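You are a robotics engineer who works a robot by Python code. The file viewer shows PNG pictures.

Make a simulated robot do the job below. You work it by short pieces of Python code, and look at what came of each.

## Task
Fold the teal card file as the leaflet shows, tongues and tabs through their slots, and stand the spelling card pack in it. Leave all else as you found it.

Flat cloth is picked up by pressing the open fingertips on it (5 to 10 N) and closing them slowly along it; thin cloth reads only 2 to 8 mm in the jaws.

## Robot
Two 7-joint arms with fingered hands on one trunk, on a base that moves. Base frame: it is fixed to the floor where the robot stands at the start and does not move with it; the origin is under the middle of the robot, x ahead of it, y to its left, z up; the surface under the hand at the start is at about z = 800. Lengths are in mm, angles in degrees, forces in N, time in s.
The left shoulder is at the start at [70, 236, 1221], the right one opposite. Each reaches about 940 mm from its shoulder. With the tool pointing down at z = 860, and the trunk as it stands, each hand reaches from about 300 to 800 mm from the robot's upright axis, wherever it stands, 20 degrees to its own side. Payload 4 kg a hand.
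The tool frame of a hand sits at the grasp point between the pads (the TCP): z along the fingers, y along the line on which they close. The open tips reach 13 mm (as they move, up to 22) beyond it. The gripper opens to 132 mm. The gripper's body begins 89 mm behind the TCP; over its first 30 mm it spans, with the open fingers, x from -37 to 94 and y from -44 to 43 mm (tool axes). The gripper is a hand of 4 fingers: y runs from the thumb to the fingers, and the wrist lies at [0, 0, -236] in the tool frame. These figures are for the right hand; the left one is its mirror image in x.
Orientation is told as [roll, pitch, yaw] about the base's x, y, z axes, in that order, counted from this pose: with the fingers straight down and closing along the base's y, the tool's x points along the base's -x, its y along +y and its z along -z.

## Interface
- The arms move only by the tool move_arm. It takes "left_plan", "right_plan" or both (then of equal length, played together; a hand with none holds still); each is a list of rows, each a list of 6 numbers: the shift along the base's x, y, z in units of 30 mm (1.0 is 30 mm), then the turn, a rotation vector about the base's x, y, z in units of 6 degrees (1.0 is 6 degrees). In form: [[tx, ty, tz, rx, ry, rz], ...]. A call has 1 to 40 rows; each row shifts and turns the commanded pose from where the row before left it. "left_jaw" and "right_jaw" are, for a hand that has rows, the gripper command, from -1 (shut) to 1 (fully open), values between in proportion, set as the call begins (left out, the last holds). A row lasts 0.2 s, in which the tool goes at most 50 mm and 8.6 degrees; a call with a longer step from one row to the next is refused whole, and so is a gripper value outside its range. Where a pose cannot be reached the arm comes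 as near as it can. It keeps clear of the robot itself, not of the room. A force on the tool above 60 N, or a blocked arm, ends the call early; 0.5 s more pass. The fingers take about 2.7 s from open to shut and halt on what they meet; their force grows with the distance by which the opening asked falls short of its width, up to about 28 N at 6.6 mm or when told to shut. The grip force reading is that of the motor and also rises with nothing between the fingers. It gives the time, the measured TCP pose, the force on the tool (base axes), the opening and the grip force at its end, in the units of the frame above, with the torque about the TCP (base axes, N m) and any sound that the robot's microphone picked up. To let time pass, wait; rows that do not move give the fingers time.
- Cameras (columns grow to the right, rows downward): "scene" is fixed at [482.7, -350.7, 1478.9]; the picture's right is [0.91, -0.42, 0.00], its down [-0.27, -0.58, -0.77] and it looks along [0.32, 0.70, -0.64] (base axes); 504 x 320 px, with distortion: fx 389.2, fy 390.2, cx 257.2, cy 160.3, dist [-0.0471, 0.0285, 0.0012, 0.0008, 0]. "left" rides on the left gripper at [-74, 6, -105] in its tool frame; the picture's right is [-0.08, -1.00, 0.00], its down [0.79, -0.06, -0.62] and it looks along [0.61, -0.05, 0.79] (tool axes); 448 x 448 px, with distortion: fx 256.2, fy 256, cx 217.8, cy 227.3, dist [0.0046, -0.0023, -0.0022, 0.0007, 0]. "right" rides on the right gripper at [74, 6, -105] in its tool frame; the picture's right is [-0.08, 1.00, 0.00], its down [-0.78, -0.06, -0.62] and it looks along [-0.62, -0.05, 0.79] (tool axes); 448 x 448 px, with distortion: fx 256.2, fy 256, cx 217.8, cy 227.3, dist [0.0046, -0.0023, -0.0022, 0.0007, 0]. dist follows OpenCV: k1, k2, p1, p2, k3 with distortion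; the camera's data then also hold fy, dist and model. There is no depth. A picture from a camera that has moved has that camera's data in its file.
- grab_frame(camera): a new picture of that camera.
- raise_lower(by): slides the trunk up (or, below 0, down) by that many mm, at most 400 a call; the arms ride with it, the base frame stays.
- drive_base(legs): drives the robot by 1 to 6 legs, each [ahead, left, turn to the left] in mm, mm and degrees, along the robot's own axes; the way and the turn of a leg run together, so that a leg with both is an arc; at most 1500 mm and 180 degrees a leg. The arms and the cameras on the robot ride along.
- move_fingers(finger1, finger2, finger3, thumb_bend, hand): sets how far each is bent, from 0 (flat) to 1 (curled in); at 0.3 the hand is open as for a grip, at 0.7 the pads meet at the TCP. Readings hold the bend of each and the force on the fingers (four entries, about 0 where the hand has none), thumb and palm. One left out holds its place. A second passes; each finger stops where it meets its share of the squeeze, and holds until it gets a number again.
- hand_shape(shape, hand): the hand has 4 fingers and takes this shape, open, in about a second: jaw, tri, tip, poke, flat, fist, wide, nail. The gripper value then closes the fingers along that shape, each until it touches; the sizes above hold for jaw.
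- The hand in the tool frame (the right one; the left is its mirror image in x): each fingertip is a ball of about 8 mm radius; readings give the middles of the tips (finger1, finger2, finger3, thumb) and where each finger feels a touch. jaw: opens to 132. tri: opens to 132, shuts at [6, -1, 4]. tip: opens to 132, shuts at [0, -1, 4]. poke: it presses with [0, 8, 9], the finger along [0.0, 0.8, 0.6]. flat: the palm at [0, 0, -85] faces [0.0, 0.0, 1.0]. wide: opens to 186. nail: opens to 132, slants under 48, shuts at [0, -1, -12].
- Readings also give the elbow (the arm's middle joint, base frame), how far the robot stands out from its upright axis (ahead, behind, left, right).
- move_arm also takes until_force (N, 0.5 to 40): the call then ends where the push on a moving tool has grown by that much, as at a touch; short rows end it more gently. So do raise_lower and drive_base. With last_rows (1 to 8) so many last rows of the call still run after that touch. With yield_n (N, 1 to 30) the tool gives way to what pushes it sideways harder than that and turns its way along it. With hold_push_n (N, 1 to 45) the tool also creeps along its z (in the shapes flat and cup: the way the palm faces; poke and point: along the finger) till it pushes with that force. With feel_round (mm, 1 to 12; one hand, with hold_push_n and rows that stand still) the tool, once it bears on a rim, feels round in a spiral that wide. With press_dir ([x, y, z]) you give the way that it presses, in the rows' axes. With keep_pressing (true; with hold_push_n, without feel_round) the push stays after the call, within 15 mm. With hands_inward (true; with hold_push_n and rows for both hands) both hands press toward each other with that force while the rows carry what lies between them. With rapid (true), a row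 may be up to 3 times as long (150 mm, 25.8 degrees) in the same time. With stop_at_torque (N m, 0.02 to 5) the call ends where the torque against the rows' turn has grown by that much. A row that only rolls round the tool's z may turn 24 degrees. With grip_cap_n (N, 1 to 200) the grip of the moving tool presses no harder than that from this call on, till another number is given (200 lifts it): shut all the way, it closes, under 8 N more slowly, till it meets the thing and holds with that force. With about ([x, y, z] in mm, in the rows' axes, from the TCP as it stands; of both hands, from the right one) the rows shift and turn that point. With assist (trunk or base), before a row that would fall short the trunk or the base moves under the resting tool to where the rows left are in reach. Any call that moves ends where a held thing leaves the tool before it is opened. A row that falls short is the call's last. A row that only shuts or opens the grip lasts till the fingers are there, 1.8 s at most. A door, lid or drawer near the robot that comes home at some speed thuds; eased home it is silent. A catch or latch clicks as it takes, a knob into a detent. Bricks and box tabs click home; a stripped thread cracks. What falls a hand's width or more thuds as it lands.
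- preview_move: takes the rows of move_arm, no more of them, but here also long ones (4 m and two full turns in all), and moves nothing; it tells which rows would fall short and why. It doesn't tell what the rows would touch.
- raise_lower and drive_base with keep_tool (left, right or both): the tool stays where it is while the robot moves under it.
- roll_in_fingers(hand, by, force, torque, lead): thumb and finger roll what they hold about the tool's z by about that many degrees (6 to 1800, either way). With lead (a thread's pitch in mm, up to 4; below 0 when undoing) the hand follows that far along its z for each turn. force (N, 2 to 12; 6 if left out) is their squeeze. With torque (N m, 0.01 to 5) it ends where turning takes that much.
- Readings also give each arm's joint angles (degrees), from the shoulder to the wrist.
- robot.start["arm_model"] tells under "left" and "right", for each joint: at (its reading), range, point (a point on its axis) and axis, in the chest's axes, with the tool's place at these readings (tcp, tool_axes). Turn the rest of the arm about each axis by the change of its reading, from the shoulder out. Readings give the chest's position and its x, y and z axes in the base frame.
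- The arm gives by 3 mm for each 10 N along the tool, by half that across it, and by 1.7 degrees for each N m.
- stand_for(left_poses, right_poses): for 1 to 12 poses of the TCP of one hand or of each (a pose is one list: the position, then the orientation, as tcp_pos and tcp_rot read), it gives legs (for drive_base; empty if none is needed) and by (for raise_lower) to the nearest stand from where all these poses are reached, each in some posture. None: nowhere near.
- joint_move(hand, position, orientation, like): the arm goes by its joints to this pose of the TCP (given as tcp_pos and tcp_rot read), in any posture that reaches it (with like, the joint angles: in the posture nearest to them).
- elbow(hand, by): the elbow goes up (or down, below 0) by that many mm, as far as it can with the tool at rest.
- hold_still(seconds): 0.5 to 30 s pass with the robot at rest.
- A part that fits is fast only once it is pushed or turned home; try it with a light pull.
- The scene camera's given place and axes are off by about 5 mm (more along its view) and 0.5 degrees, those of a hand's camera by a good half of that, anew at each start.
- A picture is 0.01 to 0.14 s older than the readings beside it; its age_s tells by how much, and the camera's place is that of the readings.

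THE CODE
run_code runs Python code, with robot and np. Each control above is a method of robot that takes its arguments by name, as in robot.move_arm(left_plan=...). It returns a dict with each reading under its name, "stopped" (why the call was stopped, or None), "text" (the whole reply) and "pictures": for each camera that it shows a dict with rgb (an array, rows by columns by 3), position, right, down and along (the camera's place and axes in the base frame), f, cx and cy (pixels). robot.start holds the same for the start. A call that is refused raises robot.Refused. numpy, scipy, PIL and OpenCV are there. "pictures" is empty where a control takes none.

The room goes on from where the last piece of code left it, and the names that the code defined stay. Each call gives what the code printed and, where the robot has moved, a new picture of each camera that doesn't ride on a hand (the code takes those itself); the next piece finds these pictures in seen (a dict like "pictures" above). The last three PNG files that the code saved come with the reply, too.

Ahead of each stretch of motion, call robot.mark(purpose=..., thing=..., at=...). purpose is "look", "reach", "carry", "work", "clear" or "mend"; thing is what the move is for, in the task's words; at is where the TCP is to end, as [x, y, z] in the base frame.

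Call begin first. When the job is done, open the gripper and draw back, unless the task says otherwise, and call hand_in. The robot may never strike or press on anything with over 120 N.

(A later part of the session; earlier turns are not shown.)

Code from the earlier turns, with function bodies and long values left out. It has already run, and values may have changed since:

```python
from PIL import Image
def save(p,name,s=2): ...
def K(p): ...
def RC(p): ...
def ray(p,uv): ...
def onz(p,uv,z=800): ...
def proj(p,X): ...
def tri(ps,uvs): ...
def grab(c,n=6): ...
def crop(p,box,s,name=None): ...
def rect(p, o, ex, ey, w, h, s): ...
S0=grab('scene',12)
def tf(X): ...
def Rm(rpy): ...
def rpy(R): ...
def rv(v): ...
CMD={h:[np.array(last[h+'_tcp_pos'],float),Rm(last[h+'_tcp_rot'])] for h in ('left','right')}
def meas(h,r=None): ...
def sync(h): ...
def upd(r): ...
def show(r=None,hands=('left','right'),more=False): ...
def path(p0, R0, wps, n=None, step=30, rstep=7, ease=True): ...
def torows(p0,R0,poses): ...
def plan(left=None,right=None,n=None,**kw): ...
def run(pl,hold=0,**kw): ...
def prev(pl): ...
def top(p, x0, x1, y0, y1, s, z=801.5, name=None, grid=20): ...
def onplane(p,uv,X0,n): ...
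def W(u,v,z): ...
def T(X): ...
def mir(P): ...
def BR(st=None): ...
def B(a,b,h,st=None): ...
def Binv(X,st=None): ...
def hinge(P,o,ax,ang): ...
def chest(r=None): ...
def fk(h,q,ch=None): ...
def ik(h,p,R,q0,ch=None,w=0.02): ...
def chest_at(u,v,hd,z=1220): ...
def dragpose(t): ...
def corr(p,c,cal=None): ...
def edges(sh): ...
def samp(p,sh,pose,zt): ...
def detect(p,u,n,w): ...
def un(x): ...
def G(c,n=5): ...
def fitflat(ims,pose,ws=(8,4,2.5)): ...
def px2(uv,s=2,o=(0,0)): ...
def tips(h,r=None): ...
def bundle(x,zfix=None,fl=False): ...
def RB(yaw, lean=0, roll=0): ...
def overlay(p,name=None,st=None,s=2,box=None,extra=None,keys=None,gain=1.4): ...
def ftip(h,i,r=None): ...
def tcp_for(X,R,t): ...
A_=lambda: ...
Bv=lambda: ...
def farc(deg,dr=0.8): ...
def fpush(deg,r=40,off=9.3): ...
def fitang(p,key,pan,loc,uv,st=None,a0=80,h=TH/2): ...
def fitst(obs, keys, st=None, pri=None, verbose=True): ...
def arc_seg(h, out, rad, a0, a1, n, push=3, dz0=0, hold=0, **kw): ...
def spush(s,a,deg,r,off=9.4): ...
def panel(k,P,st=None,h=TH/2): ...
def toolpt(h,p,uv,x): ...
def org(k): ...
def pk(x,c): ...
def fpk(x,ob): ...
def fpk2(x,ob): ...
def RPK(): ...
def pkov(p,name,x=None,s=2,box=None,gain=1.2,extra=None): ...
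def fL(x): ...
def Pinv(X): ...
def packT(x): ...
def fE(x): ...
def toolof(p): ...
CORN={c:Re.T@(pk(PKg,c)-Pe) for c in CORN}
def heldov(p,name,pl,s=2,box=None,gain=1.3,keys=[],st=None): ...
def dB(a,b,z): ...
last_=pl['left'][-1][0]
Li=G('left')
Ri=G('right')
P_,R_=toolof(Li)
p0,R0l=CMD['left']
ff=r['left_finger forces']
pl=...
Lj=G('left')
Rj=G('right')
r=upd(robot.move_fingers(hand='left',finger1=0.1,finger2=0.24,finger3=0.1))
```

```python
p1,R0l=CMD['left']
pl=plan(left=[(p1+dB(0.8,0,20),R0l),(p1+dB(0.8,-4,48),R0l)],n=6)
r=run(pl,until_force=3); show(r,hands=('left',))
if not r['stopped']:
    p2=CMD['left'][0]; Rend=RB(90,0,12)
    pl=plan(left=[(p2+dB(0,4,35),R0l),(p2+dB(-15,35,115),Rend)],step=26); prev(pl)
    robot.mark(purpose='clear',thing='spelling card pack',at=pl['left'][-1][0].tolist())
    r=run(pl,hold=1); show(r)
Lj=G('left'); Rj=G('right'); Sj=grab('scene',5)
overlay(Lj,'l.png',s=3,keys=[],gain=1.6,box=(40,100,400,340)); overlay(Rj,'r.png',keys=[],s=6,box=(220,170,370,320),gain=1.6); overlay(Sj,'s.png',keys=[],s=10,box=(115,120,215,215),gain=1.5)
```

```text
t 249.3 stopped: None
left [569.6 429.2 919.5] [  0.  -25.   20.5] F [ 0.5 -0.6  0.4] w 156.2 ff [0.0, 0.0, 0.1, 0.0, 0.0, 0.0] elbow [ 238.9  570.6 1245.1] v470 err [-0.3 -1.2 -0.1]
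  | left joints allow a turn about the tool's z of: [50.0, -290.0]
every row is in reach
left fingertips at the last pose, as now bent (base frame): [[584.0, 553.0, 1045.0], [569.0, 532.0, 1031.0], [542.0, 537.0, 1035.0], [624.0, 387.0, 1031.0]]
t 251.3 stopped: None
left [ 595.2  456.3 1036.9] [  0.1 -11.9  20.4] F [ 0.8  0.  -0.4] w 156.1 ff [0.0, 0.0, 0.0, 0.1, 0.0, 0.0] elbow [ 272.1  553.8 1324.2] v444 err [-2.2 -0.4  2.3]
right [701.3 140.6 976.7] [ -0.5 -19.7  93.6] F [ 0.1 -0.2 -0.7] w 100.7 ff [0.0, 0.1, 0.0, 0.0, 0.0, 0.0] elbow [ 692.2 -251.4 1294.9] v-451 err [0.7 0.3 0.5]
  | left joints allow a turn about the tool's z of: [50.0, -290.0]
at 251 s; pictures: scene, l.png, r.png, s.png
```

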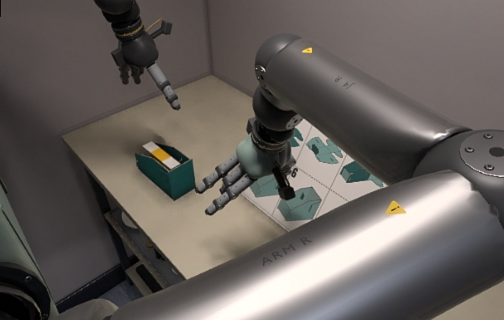

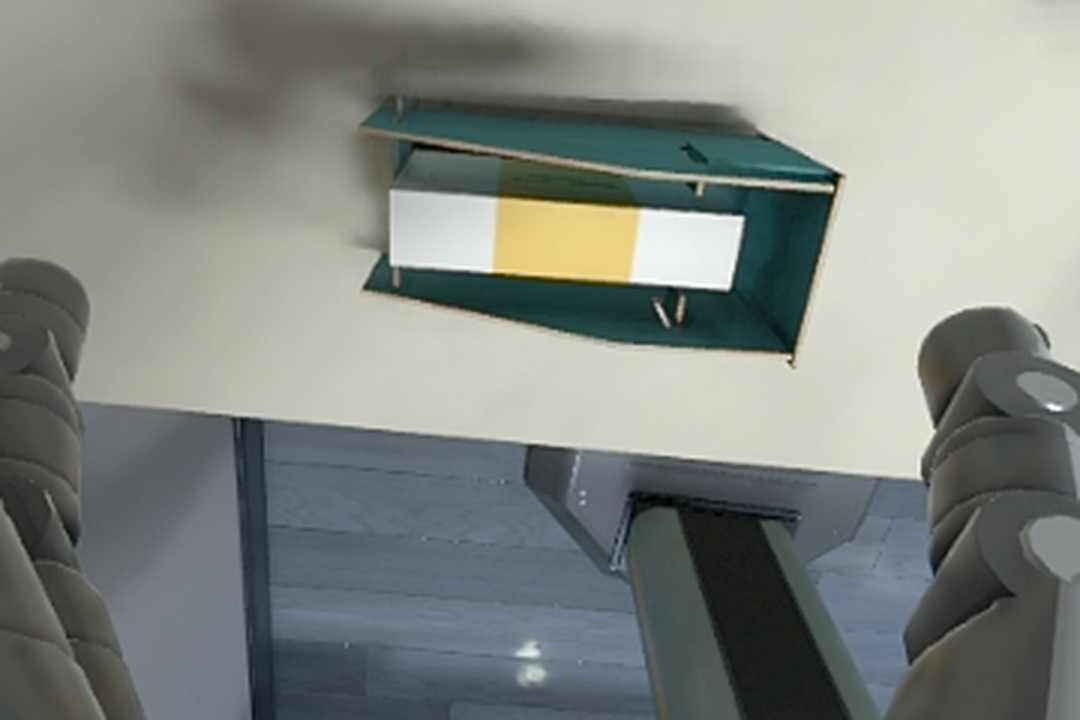

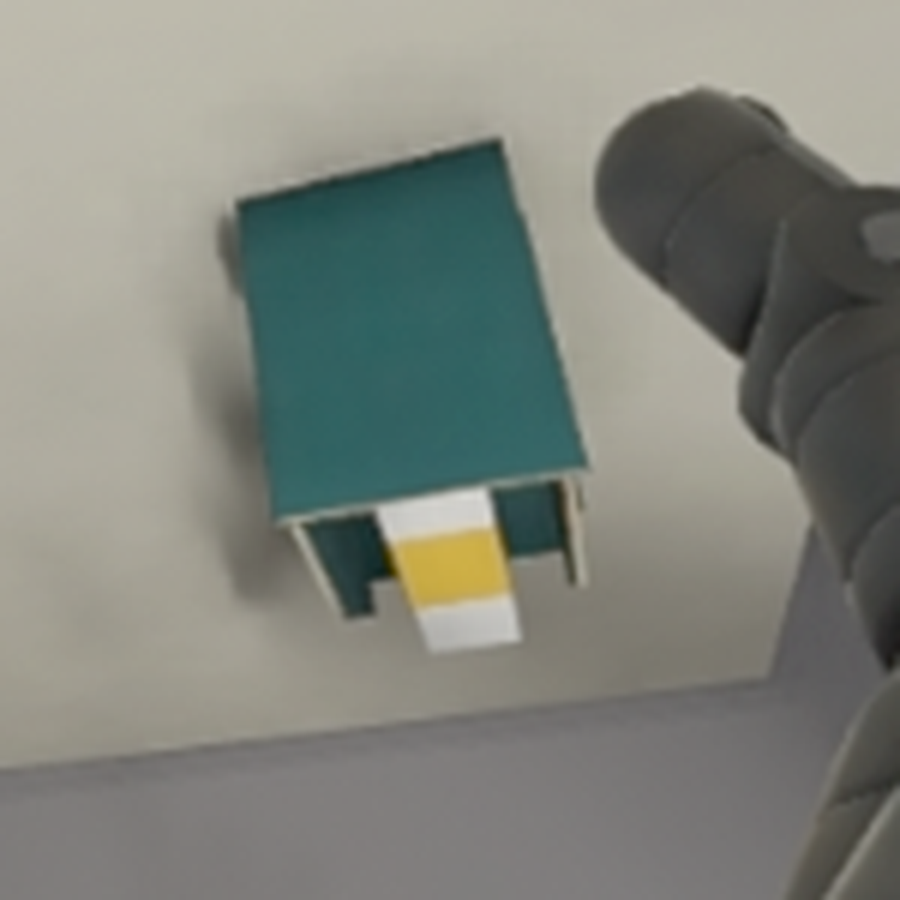

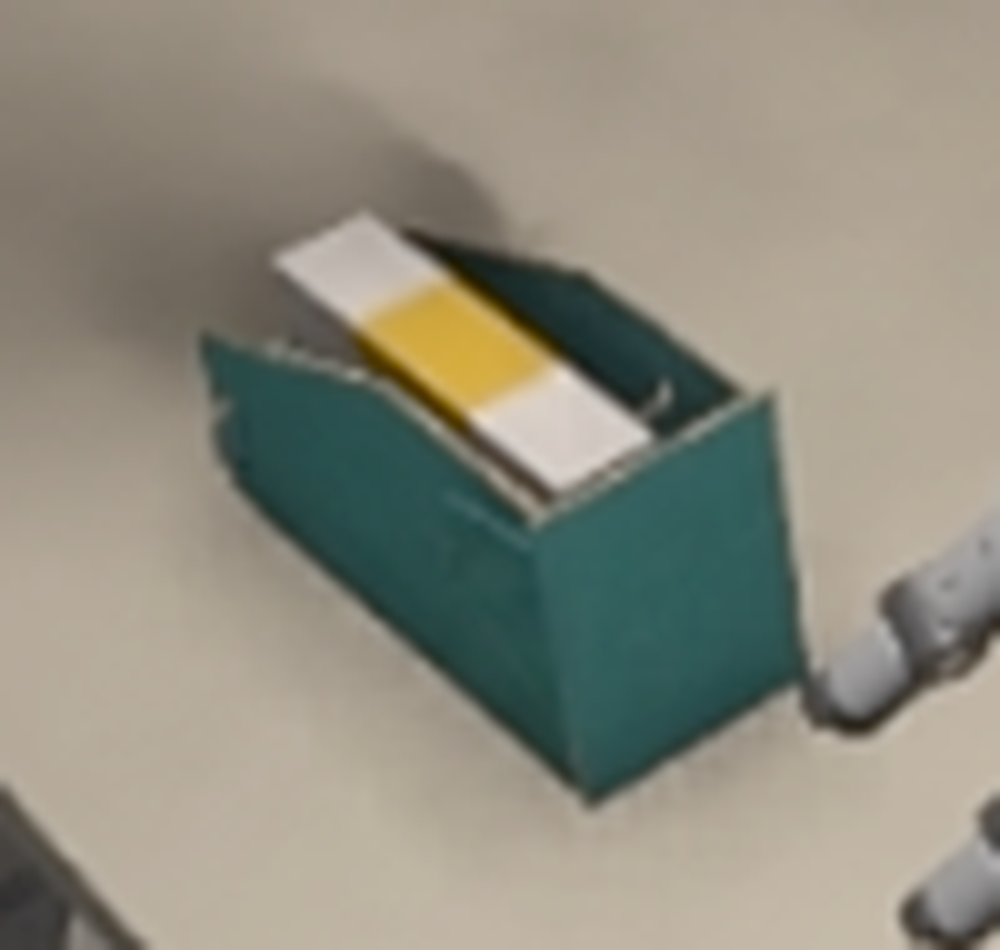

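```python
r=upd(robot.hold_still(seconds=2)); show(r)
Sk=grab('scene',5); Lk=G('left')
import cv2
def gr(p): return cv2.cvtColor(p['rgb'],cv2.COLOR_RGB2GRAY).astype(np.float32)
def shift(a,b,box,m=6):
    x0,y0,x1,y1=box; res=cv2.matchTemplate(gr(b)[y0-m:y1+m,x0-m:x1+m],gr(a)[y0:y1,x0:x1],cv2.TM_CCOEFF_NORMED)
    _,v,_,loc=cv2.minMaxLoc(res); return (loc[0]-m,loc[1]-m),round(v,3)
print('leaflet vs start',shift(S0,Sk,(305,135,365,185)),shift(S0,Sk,(285,190,330,215)))
print('file vs 2 s ago',shift(Sj,Sk,(130,135,195,205)), shift(Lj,Lk,(155,125,330,225)))
M=Image.new('RGB',(1008,1280)); M.paste(crop(S0,(0,0,504,320),2),(0,0)); M.paste(crop(Sk,(0,0,504,320),2),(0,640)); M.save('cmp.png')
print([T(B(a,b,0)).round() for a in(-12,153) for b in(-33,33)])
```

```text
t 253.3 stopped: None
left [ 595.6  456.1 1036.7] [  0.1 -12.   20.4] F [ 0.3  0.5 -1. ] w 156.1 ff [0.0, 0.0, 0.0, 0.1, 0.0, 0.0] elbow [ 274.7  554.1 1325.9] v444 err [-1.8 -0.6  2.1]
right [701.6 140.4 976.6] [ -0.5 -19.7  93.6] F [-0.2 -0.7 -0.7] w 100.7 ff [0.0, 0.0, 0.0, 0.0, 0.0, 0.0] elbow [ 692.9 -255.7 1296.3] v-455 err [1.  0.1 0.4]
leaflet vs start ((0, 0), 0.47) ((0, 0), 0.597)
file vs 2 s ago ((0, 0), 1.0) ((0, 0), 0.988)
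[array([642., 312., 800.]), array([708., 315., 800.]), array([649., 147., 800.]), array([715., 150., 800.])]
at 253 s; pictures: scene, cmp.png
```

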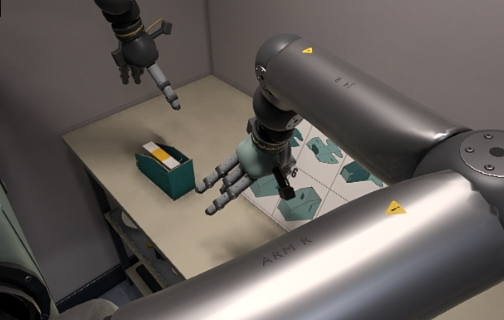

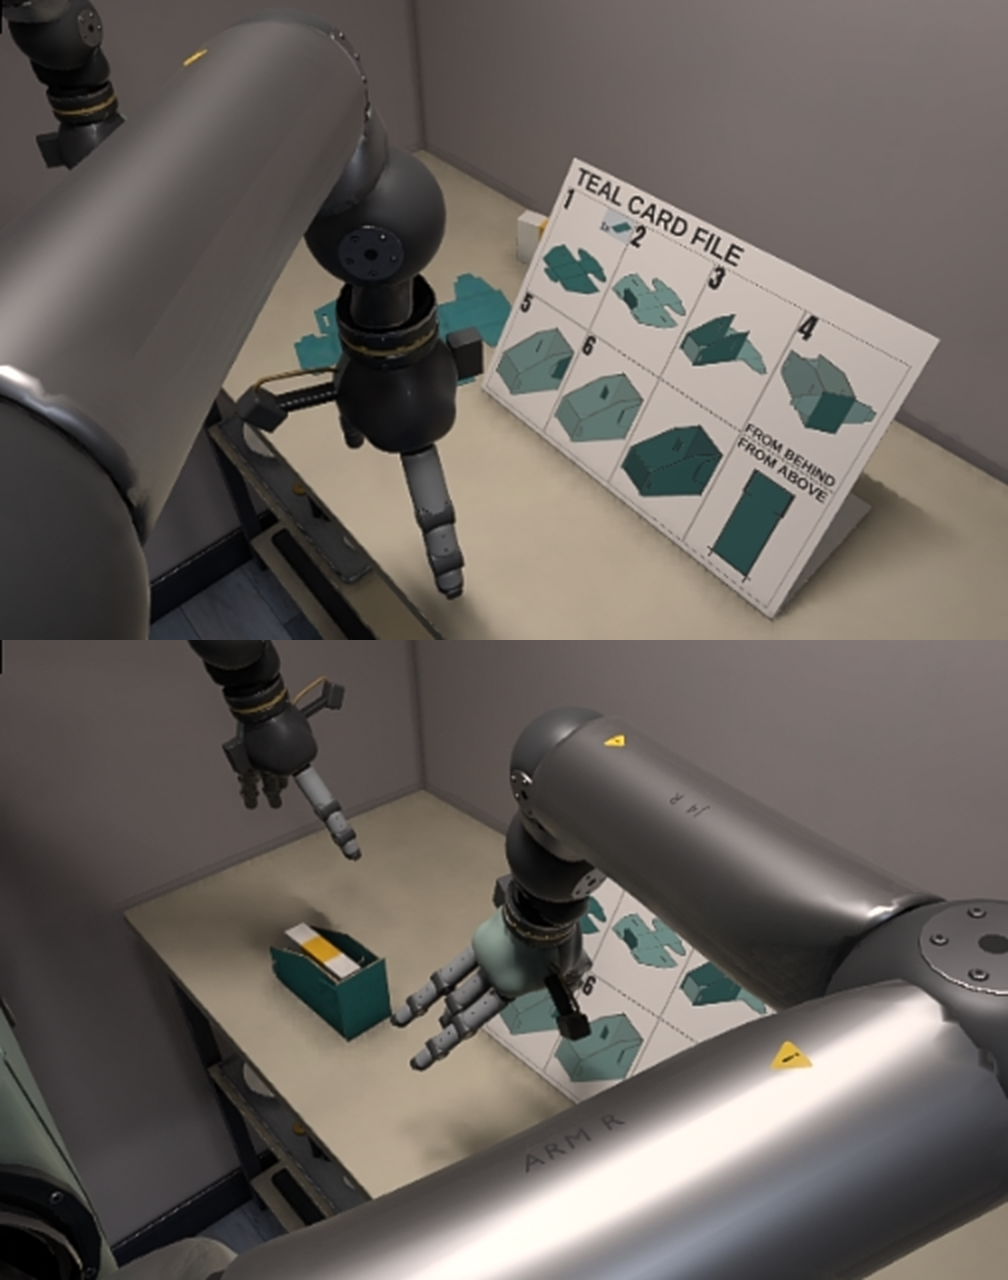

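Request:
hand_in()

```text
Handed in.
```

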